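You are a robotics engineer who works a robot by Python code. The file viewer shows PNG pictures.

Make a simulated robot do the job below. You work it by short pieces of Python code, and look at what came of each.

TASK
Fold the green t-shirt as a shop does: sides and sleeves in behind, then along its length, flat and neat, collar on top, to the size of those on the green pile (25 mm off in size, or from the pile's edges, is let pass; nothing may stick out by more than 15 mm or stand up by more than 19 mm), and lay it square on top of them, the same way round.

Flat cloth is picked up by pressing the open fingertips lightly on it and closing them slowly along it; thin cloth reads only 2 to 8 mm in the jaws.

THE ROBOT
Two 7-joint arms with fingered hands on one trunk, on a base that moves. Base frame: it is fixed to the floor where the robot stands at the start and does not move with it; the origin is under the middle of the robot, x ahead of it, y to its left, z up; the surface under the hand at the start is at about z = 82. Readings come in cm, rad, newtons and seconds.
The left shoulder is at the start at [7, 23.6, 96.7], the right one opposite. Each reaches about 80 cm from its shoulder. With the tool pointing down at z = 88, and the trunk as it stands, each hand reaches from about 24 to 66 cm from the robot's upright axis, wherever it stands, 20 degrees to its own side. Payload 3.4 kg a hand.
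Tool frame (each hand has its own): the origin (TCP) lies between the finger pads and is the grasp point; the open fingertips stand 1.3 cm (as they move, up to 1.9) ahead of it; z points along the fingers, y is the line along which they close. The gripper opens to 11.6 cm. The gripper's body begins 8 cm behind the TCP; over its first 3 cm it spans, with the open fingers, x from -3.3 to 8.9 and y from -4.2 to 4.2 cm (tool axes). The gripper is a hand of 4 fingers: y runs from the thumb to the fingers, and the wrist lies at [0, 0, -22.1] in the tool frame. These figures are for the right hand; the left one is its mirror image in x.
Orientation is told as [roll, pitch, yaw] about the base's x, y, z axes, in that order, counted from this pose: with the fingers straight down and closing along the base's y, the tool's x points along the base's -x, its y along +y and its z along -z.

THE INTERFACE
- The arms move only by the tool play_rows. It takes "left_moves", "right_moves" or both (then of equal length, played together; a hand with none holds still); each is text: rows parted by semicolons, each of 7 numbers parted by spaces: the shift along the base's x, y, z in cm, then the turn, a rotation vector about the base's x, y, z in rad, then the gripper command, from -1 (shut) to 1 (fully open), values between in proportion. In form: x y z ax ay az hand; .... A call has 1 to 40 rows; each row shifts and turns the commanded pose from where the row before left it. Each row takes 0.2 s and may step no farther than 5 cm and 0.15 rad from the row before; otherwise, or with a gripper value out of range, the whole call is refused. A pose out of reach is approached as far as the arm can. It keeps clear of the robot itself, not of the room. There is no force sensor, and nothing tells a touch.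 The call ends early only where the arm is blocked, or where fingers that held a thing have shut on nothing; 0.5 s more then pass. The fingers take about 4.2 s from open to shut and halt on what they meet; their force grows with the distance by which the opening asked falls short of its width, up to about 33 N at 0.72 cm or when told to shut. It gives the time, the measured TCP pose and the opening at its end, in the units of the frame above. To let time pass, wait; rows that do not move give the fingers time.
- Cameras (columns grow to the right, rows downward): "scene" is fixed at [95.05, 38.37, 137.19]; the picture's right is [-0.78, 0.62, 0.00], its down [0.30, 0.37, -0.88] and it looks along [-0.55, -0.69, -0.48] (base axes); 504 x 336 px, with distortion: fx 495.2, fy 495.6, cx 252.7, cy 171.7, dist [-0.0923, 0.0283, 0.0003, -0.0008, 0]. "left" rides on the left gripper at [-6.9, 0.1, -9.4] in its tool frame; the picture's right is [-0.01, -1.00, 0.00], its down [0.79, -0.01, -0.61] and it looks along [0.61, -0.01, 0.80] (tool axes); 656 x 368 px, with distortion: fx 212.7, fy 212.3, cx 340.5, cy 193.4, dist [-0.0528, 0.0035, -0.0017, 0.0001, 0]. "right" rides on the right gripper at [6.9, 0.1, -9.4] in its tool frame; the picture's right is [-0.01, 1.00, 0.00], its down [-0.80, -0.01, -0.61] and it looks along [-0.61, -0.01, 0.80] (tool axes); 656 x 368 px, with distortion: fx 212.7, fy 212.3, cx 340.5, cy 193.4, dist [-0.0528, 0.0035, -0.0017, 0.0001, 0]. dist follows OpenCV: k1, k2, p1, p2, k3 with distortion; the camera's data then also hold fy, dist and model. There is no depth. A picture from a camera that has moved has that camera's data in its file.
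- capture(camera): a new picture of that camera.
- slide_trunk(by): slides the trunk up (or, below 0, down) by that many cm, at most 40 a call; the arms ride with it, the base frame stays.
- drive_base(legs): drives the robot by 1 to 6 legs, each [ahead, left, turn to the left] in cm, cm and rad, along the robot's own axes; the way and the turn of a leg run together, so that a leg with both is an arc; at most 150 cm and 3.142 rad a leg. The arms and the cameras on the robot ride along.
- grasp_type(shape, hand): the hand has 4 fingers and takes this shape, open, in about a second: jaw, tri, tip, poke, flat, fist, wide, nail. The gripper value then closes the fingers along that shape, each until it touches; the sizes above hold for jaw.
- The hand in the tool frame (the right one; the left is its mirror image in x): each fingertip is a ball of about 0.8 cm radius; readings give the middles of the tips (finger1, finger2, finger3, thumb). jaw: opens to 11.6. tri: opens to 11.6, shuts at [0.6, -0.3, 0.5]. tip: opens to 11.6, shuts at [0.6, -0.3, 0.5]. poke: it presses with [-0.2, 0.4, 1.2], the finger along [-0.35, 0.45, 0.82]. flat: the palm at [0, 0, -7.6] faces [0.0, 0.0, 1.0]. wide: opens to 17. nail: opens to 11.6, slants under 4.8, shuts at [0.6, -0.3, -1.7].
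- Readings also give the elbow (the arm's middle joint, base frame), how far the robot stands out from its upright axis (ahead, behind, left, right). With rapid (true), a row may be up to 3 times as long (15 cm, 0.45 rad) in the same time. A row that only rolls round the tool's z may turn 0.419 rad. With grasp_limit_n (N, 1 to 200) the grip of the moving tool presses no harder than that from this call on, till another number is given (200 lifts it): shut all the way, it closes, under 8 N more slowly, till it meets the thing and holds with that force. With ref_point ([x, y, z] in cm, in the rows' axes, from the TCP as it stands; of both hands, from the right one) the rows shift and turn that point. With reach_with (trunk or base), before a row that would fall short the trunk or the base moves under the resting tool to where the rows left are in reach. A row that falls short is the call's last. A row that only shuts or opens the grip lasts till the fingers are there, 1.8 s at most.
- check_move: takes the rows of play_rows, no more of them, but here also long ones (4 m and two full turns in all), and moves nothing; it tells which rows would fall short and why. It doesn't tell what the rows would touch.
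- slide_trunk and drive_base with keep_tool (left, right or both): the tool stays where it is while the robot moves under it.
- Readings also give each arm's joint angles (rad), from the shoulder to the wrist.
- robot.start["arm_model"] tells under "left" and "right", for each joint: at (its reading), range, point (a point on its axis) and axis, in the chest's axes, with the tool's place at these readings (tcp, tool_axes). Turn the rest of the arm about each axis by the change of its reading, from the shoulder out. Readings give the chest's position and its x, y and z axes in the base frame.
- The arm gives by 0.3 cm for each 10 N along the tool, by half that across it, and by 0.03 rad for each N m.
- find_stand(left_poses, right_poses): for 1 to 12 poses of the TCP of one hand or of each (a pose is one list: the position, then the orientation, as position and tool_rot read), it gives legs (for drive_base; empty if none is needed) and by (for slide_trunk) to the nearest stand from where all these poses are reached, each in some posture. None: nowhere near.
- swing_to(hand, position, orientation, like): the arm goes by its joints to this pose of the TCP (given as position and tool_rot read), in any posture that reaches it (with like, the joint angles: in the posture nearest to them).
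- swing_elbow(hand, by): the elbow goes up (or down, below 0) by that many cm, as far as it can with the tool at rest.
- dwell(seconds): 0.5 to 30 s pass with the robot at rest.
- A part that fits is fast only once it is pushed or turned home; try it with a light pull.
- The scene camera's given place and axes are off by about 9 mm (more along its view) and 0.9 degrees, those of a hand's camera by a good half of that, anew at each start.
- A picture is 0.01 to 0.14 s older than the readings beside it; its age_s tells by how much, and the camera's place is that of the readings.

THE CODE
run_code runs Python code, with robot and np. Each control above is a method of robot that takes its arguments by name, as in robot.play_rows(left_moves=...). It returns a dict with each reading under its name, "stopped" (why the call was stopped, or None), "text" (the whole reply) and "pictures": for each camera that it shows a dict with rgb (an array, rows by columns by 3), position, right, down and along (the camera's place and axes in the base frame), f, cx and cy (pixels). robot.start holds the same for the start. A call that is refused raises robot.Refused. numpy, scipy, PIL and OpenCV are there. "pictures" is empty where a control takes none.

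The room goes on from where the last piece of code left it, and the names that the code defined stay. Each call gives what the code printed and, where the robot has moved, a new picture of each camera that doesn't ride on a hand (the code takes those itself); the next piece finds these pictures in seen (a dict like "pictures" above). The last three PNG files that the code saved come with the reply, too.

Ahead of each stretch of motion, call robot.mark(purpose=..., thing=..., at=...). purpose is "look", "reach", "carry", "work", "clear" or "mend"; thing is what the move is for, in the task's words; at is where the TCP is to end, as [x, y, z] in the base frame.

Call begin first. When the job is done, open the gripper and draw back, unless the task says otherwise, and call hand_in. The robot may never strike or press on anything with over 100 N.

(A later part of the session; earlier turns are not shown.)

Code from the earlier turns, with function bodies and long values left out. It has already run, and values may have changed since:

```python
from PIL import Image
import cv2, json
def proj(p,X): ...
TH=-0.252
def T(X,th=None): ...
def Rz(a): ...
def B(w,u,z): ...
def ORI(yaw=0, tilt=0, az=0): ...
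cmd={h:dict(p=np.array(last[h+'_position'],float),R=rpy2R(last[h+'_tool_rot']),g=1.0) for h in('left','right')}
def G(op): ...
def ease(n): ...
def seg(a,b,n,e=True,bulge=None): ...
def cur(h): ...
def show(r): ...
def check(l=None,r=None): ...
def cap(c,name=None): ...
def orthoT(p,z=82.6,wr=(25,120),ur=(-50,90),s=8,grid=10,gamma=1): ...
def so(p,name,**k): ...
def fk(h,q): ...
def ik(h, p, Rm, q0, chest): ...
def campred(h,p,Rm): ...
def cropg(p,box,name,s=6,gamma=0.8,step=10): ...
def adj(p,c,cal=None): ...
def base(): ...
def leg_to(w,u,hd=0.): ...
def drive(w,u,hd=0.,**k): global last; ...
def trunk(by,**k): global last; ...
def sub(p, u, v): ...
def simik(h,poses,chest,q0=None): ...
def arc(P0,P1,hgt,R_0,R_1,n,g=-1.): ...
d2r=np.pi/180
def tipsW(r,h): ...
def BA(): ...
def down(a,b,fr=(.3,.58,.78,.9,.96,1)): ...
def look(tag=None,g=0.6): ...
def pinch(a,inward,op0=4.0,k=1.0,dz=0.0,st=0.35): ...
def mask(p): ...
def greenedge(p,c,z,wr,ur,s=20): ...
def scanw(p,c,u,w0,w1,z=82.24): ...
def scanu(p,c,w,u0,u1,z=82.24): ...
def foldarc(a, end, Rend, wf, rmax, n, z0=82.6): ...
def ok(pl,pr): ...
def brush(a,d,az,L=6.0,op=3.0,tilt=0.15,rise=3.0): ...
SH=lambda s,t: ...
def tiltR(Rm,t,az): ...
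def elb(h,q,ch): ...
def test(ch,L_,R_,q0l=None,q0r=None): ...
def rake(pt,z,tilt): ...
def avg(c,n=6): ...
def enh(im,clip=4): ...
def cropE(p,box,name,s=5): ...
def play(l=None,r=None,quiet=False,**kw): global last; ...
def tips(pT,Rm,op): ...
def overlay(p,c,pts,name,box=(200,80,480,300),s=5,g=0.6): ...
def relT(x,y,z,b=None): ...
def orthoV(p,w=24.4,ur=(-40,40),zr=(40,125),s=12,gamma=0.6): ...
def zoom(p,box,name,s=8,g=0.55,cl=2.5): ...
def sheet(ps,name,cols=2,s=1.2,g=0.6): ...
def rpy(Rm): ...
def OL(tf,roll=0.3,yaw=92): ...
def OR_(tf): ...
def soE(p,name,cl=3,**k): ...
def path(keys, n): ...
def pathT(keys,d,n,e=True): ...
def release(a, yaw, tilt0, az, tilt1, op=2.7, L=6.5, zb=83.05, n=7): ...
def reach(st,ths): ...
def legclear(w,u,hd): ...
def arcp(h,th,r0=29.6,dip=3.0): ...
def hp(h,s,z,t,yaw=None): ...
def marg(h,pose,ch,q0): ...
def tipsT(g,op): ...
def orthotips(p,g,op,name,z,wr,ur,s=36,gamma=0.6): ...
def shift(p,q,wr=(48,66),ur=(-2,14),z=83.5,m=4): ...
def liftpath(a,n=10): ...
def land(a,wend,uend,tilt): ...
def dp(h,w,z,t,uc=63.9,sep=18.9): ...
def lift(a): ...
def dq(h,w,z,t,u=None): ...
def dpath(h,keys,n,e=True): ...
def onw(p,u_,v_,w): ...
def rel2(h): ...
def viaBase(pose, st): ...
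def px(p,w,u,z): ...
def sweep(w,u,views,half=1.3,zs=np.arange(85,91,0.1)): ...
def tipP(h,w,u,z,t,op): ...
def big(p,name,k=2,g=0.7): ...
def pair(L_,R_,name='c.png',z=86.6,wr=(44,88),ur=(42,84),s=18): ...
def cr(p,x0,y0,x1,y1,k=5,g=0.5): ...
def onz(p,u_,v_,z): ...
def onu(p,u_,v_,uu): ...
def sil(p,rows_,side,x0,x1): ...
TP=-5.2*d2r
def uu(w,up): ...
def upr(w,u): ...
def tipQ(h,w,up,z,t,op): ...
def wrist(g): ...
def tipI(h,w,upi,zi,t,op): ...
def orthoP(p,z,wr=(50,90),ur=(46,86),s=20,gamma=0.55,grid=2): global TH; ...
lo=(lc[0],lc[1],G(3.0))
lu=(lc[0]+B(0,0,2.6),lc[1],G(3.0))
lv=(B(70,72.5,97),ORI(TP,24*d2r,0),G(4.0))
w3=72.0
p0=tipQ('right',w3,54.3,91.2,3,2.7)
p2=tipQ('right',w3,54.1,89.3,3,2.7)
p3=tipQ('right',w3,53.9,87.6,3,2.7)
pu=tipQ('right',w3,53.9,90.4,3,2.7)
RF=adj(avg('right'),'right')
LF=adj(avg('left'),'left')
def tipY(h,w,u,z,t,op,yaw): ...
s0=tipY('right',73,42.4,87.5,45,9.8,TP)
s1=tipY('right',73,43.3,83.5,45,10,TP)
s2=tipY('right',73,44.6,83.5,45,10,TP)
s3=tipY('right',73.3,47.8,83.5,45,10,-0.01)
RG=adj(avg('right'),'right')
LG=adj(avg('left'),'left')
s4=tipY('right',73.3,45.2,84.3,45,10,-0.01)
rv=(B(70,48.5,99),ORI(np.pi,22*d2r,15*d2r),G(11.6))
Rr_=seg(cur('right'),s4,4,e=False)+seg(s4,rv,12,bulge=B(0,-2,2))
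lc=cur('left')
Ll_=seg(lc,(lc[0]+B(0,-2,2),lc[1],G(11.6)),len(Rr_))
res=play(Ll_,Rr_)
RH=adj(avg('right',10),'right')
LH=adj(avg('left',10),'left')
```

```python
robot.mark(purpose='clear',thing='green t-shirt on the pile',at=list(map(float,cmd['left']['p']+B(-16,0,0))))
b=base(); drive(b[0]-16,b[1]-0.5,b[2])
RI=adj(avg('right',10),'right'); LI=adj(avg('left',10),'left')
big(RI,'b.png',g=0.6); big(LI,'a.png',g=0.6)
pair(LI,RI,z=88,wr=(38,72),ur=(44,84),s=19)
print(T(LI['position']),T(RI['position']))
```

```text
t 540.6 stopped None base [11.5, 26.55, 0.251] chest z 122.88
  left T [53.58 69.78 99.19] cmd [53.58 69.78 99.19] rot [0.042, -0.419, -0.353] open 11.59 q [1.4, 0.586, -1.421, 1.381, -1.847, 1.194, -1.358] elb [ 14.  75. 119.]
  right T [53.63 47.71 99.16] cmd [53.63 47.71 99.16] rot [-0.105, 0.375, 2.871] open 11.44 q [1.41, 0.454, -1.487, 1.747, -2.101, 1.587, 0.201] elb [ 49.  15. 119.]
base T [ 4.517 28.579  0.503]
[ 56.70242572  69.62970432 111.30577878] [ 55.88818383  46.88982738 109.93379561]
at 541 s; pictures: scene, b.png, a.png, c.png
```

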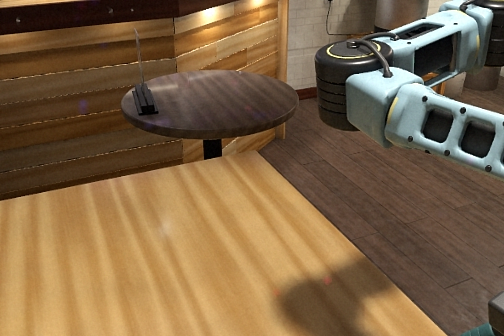

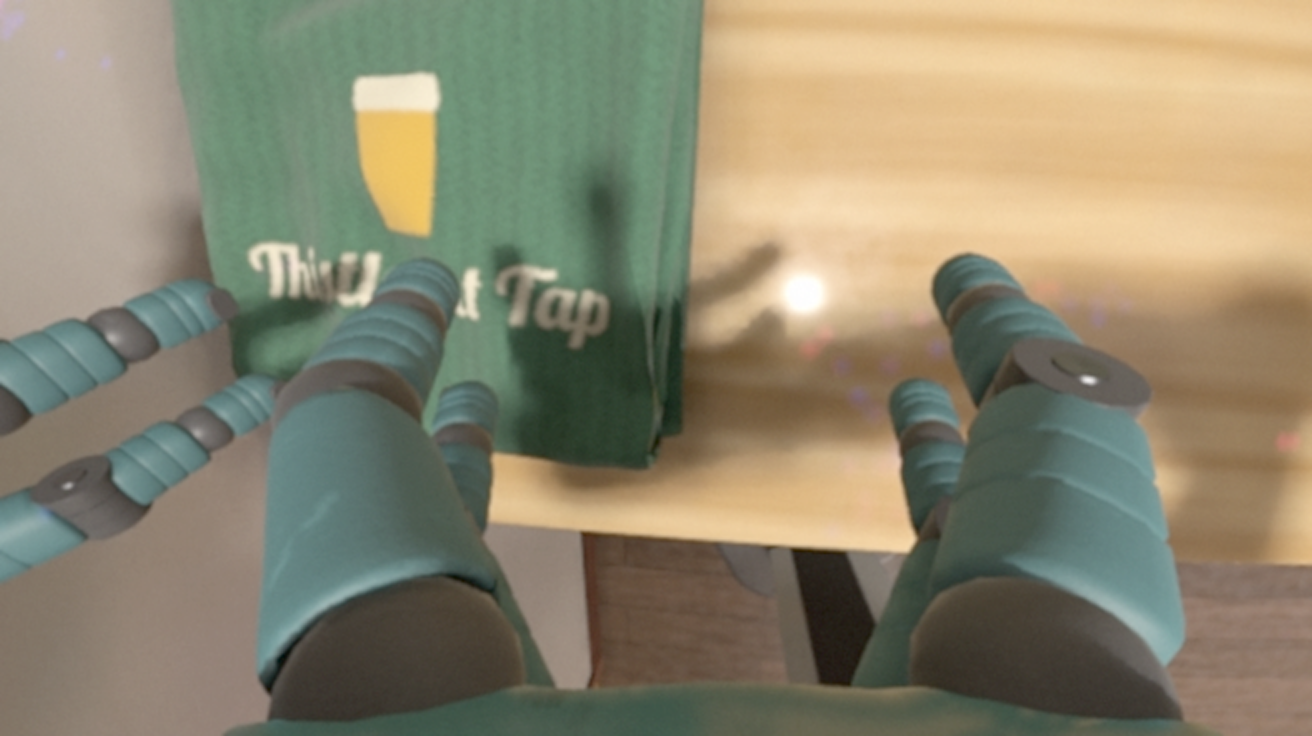

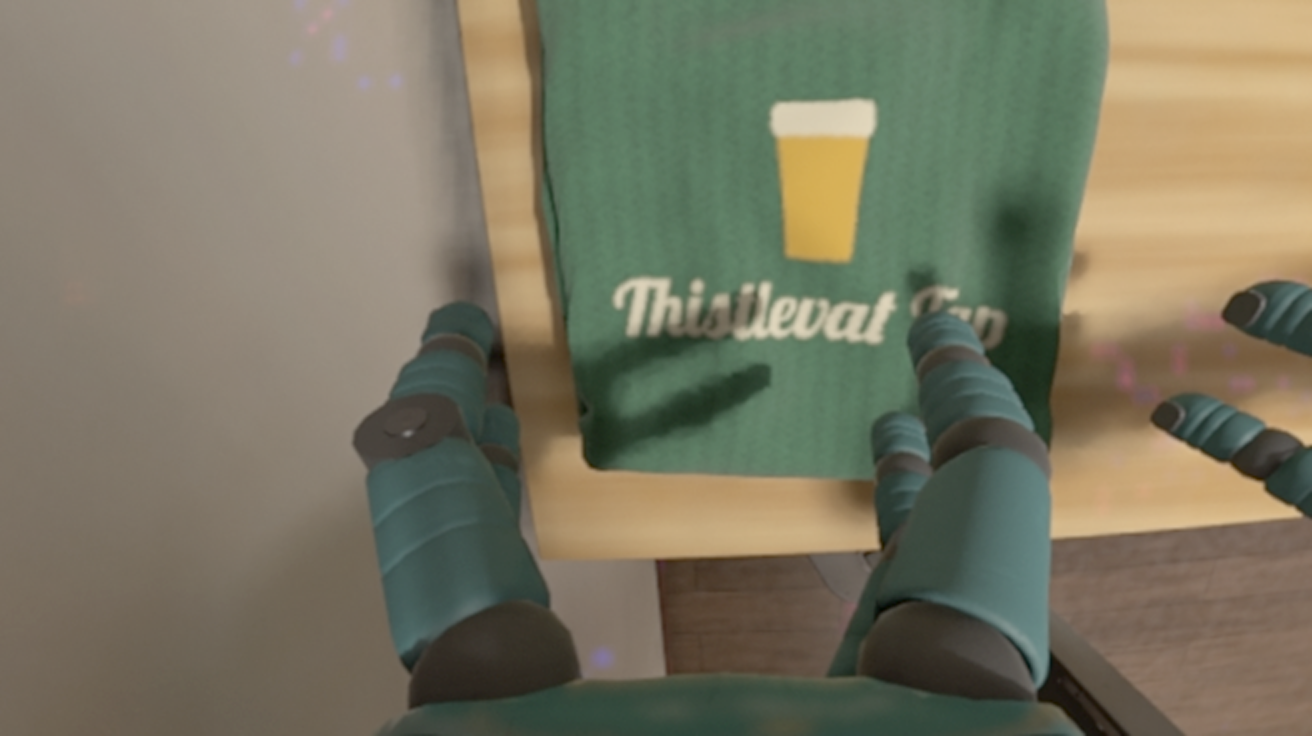

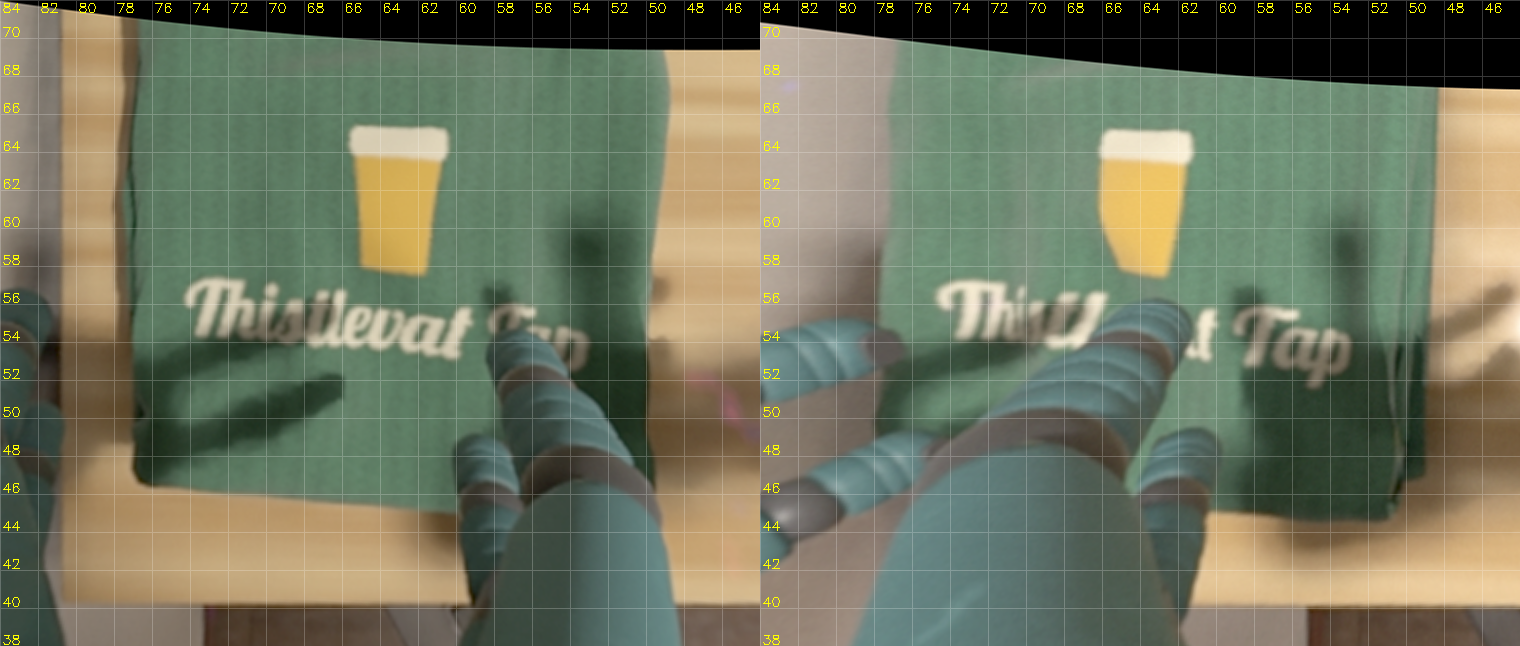

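```python
from scipy import ndimage as ndi
def fmask(p,h,kind):
    m=np.ones((368,656),'u1')
    if kind=='open':
        if h=='left': polys=[[(172,368),(172,210),(205,148),(262,148),(268,260),(295,335),(410,335),(430,200),(452,150),(495,150),(532,230),(530,368)],[(570,135),(656,135),(656,270),(570,220)],[(0,335),(656,335),(656,368),(0,368)]]
        else: polys=[[(125,368),(130,195),(190,124),(235,124),(255,200),(250,290),(285,338),(425,338),(440,185),(462,122),(505,122),(600,300),(600,368)],[(0,135),(125,135),(150,200),(0,300)],[(0,338),(656,338),(656,368),(0,368)]]
    else:
        polys=[[(195,368),(195,195),(280,148),(322,148),(322,225),(280,280),(295,335),(408,335),(375,210),(385,148),(420,150),(512,215),(525,368)],[(540,75),(656,75),(656,170),(540,170)],[(0,335),(656,335),(656,368),(0,368)]]
    for P in polys: cv2.fillPoly(m,[np.array(P,'i4')],0)
    return m
V=dict(LH=(LH,fmask(LH,'left','open')),RH=(RH,fmask(RH,'right','open')),LI=(LI,fmask(LI,'left','open')),RI=(RI,fmask(RI,'right','open')),LG=(LG,fmask(LG,'left','g')))
wr,ur,s=(43,83),(47,80),10
xs=wr[1]-np.arange(int((wr[1]-wr[0])*s))/s; ys=ur[1]-np.arange(int((ur[1]-ur[0])*s))/s; Y,X=np.meshgrid(ys,xs)
zs=np.arange(85.6,90.6,0.1)
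def warp(p,m,z):
    W=np.stack([X,Y,np.full_like(X,z)],-1)@Rz(TH).T; u,v=proj(p,W); u=u.astype('f4'); v=v.astype('f4')
    g_=np.log(p['rgb'].astype('f4').mean(2)+4); im=cv2.remap(g_,u,v,cv2.INTER_CUBIC,borderMode=cv2.BORDER_REPLICATE); mm=cv2.remap(m,u,v,cv2.INTER_NEAREST)>0
    b_=cv2.GaussianBlur(im,(0,0),1.0)-cv2.GaussianBlur(im,(0,0),3.5); b_=b_/np.sqrt(cv2.GaussianBlur(b_*b_,(0,0),5)+1e-6)
    return b_,ndi.binary_erosion(mm,iterations=5)
prs=[('LH','RH'),('LI','RI'),('LH','LI'),('RH','RI'),('LH','RI'),('LI','RH'),('LG','LI'),('LG','RI'),('LG','RH')]
vol={k:[] for k in prs}; wt={k:[] for k in prs}
for z in zs:
    Wp={k:warp(*v,z) for k,v in V.items()}
    for a_,b_ in prs:
        m=(Wp[a_][1]&Wp[b_][1]).astype('f4'); vol[(a_,b_)].append(cv2.GaussianBlur(Wp[a_][0]*Wp[b_][0]*m,(0,0),7)); wt[(a_,b_)].append(cv2.GaussianBlur(m,(0,0),7))
S_=sum(np.array(vol[k]) for k in prs); W_=sum(np.array(wt[k]) for k in prs); C=S_/(W_+0.5)
Z=zs[C.argmax(0)]; Cm=C.max(0)
np.set_printoptions(linewidth=220)
print('     '+' '.join('%5d'%u for u in range(76,49,-2)))
for w in range(79,44,-2):
    print('%4d '%w+' '.join(('%5.1f'%Z[int((wr[1]-w)*s),int((ur[1]-u)*s)] if Cm[int((wr[1]-w)*s),int((ur[1]-u)*s)]>0.22 else '    .') for u in range(76,49,-2)))
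col=cv2.applyColorMap(np.clip((Z-86)/4*255,0,255).astype('u1'),cv2.COLORMAP_TURBO)[...,::-1].copy(); col[Cm<0.2]=0
Image.fromarray(cv2.resize(np.hstack([col,np.repeat((np.clip(Cm,0,1)*255).astype('u1')[...,None],3,2)]),None,fx=2,fy=2)).save('a.png')
```

```text
76    74    72    70    68    66    64    62    60    58    56    54    52    50
  79  85.6     .     .     .  86.7  86.2  87.4  85.6     .     .     .     .  87.0     .
  77  87.6  89.5  90.5  87.1  86.7  86.2  88.4  86.2  86.2     .     .  87.3     .  87.7
  75  87.6     .  88.6  87.1  87.2  86.7  86.6  86.6  86.6  86.6  87.2  87.9  88.6  88.7
  73  87.0  88.2  88.1  87.9  87.3     .     .  86.7  86.9  87.2  87.3  85.6  88.8  88.2
  71     .  88.7  88.9  88.1     .     .     .     .  86.9     .     .  88.5  88.9     .
  69     .  87.8  88.8  88.1  87.4  87.2  85.8  87.1  88.1  88.2  87.9  87.0  88.9  89.6
  67     .     .  90.0  88.4  88.6  88.5  88.5  88.5  88.6  88.2  88.1  88.2  88.7  89.8
  65     .  88.8  88.1  87.9  88.2  88.4  88.5  88.6  86.4  88.1  87.9  88.0  89.8  88.9
  63  90.5  88.9  88.1  89.0  88.1  88.7  88.9  88.7     .  88.0  87.8  87.9  89.7  88.9
  61  89.1  88.4  87.9  88.8  89.3  88.9  85.6  88.6  90.4  88.0  87.9  87.8     .  89.0
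  59  88.7  88.6  88.0  88.2  88.5  88.5  85.8  88.8  88.3  88.2  88.0  87.8  89.7  88.9
  57  88.9  88.5  88.1  88.5  88.9  88.2  88.5  88.9  88.5  88.4     .  87.7  89.6     .
  55  89.0  88.0  87.8  88.6  89.0  88.1  87.8     .  88.8  88.6  88.0  87.7  89.7     .
  53  89.0  87.7  87.8     .     .     .  87.7     .  88.4  88.5  87.9  87.7     .  87.2
  51  89.8  87.2  89.6     .  86.2  89.5  87.8     .     .     .  88.0  87.9     .  86.1
  49     .  85.7     .     .     .  88.1  87.8     .     .     .     .  88.4  88.6  86.1
  47     .  86.3     .     .     .     .     .     .     .  86.8  88.4  88.0  88.9     .
  45     .     .     .     .     .     .     .     .     .     .  87.9  87.1     .     .
at 541 s; pictures: a.png
```

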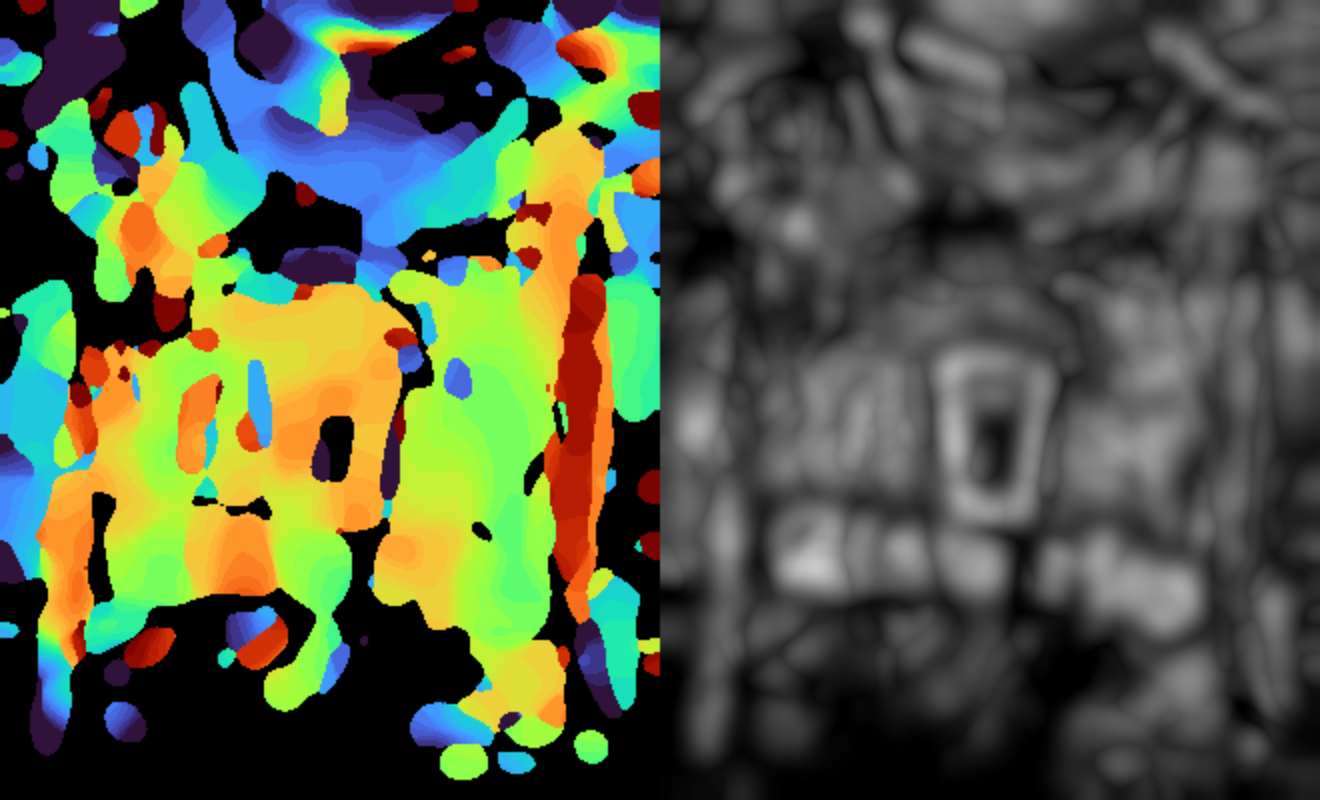

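```python
lc=cur('left'); rc=cur('right')
le=(B(52,62,109),lc[1],1.0); re=(B(50,36,109),rc[1],1.0)
Ll_=seg(lc,le,8); Rr_=seg(rc,re,8); ok(Ll_,Rr_)
robot.mark(purpose='clear',thing='green t-shirt on the pile',at=list(map(float,le[0])))
res=play(Ll_,Rr_)
LJ=adj(avg('left',8),'left'); RJ=adj(avg('right',8),'right')
big(LJ,'a.png',g=0.7); big(RJ,'b.png',g=0.7)
pair(LH,LJ,z=87.5,wr=(40,86),ur=(44,84),s=18)
```

```text
t 542.8 stopped None base [11.49, 26.55, 0.251] chest z 122.88
  left T [ 52.19  61.93 108.86] cmd [ 52.  62. 109.] rot [0.04, -0.415, -0.353] open 11.59 q [1.557, 0.532, -1.36, 1.574, -1.798, 1.412, -1.127] elb [ 16.  75. 123.]
  right T [ 50.2   35.9  108.93] cmd [ 50.  36. 109.] rot [-0.105, 0.374, 2.871] open 11.46 q [1.525, 0.836, -1.29, 2.231, -1.84, 1.794, 0.244] elb [ 49.   5. 123.]
at 543 s; pictures: scene, a.png, b.png, c.png
```

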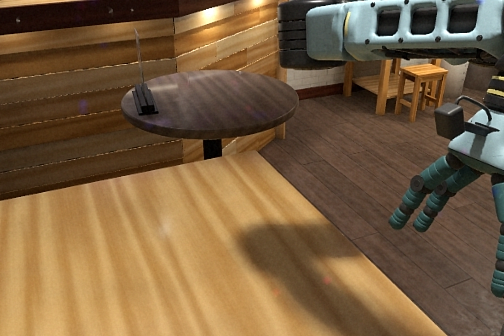

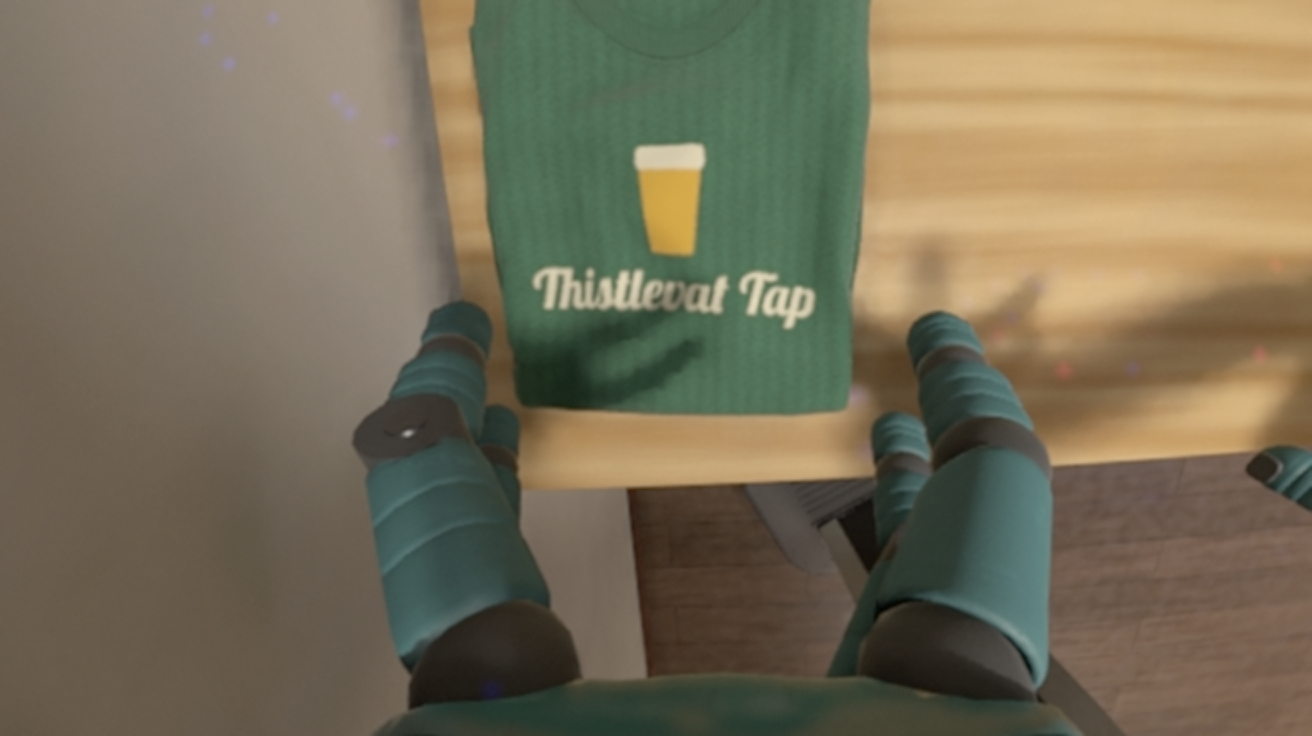

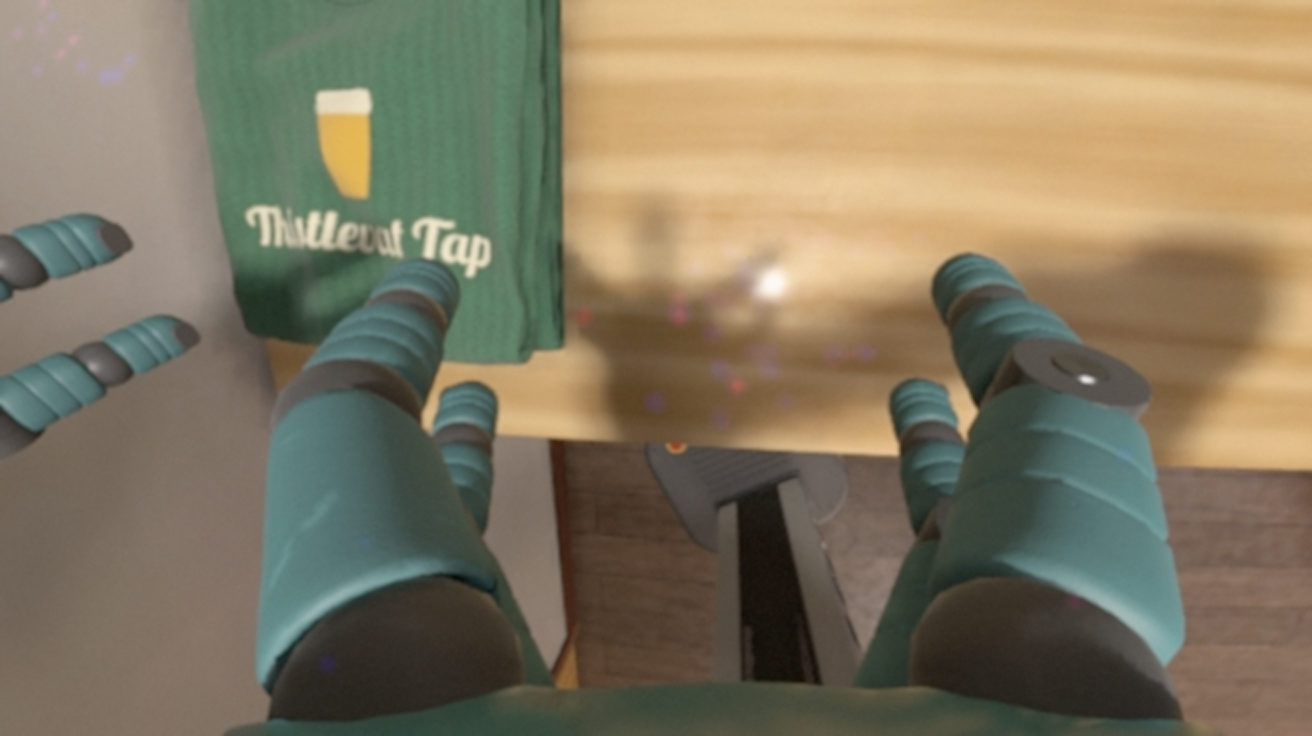

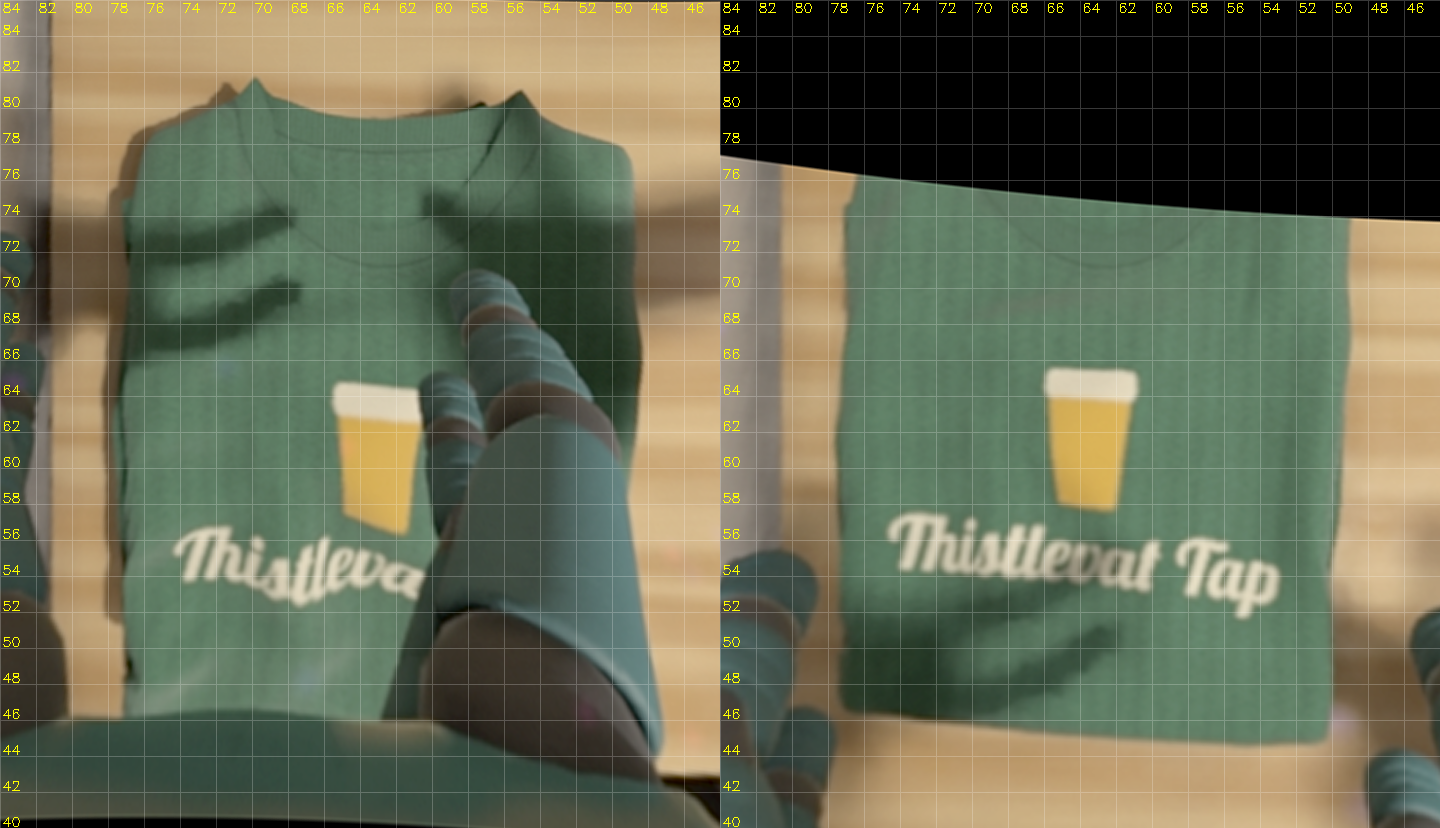

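Request:
hand_in()

```text
Handed in.
```

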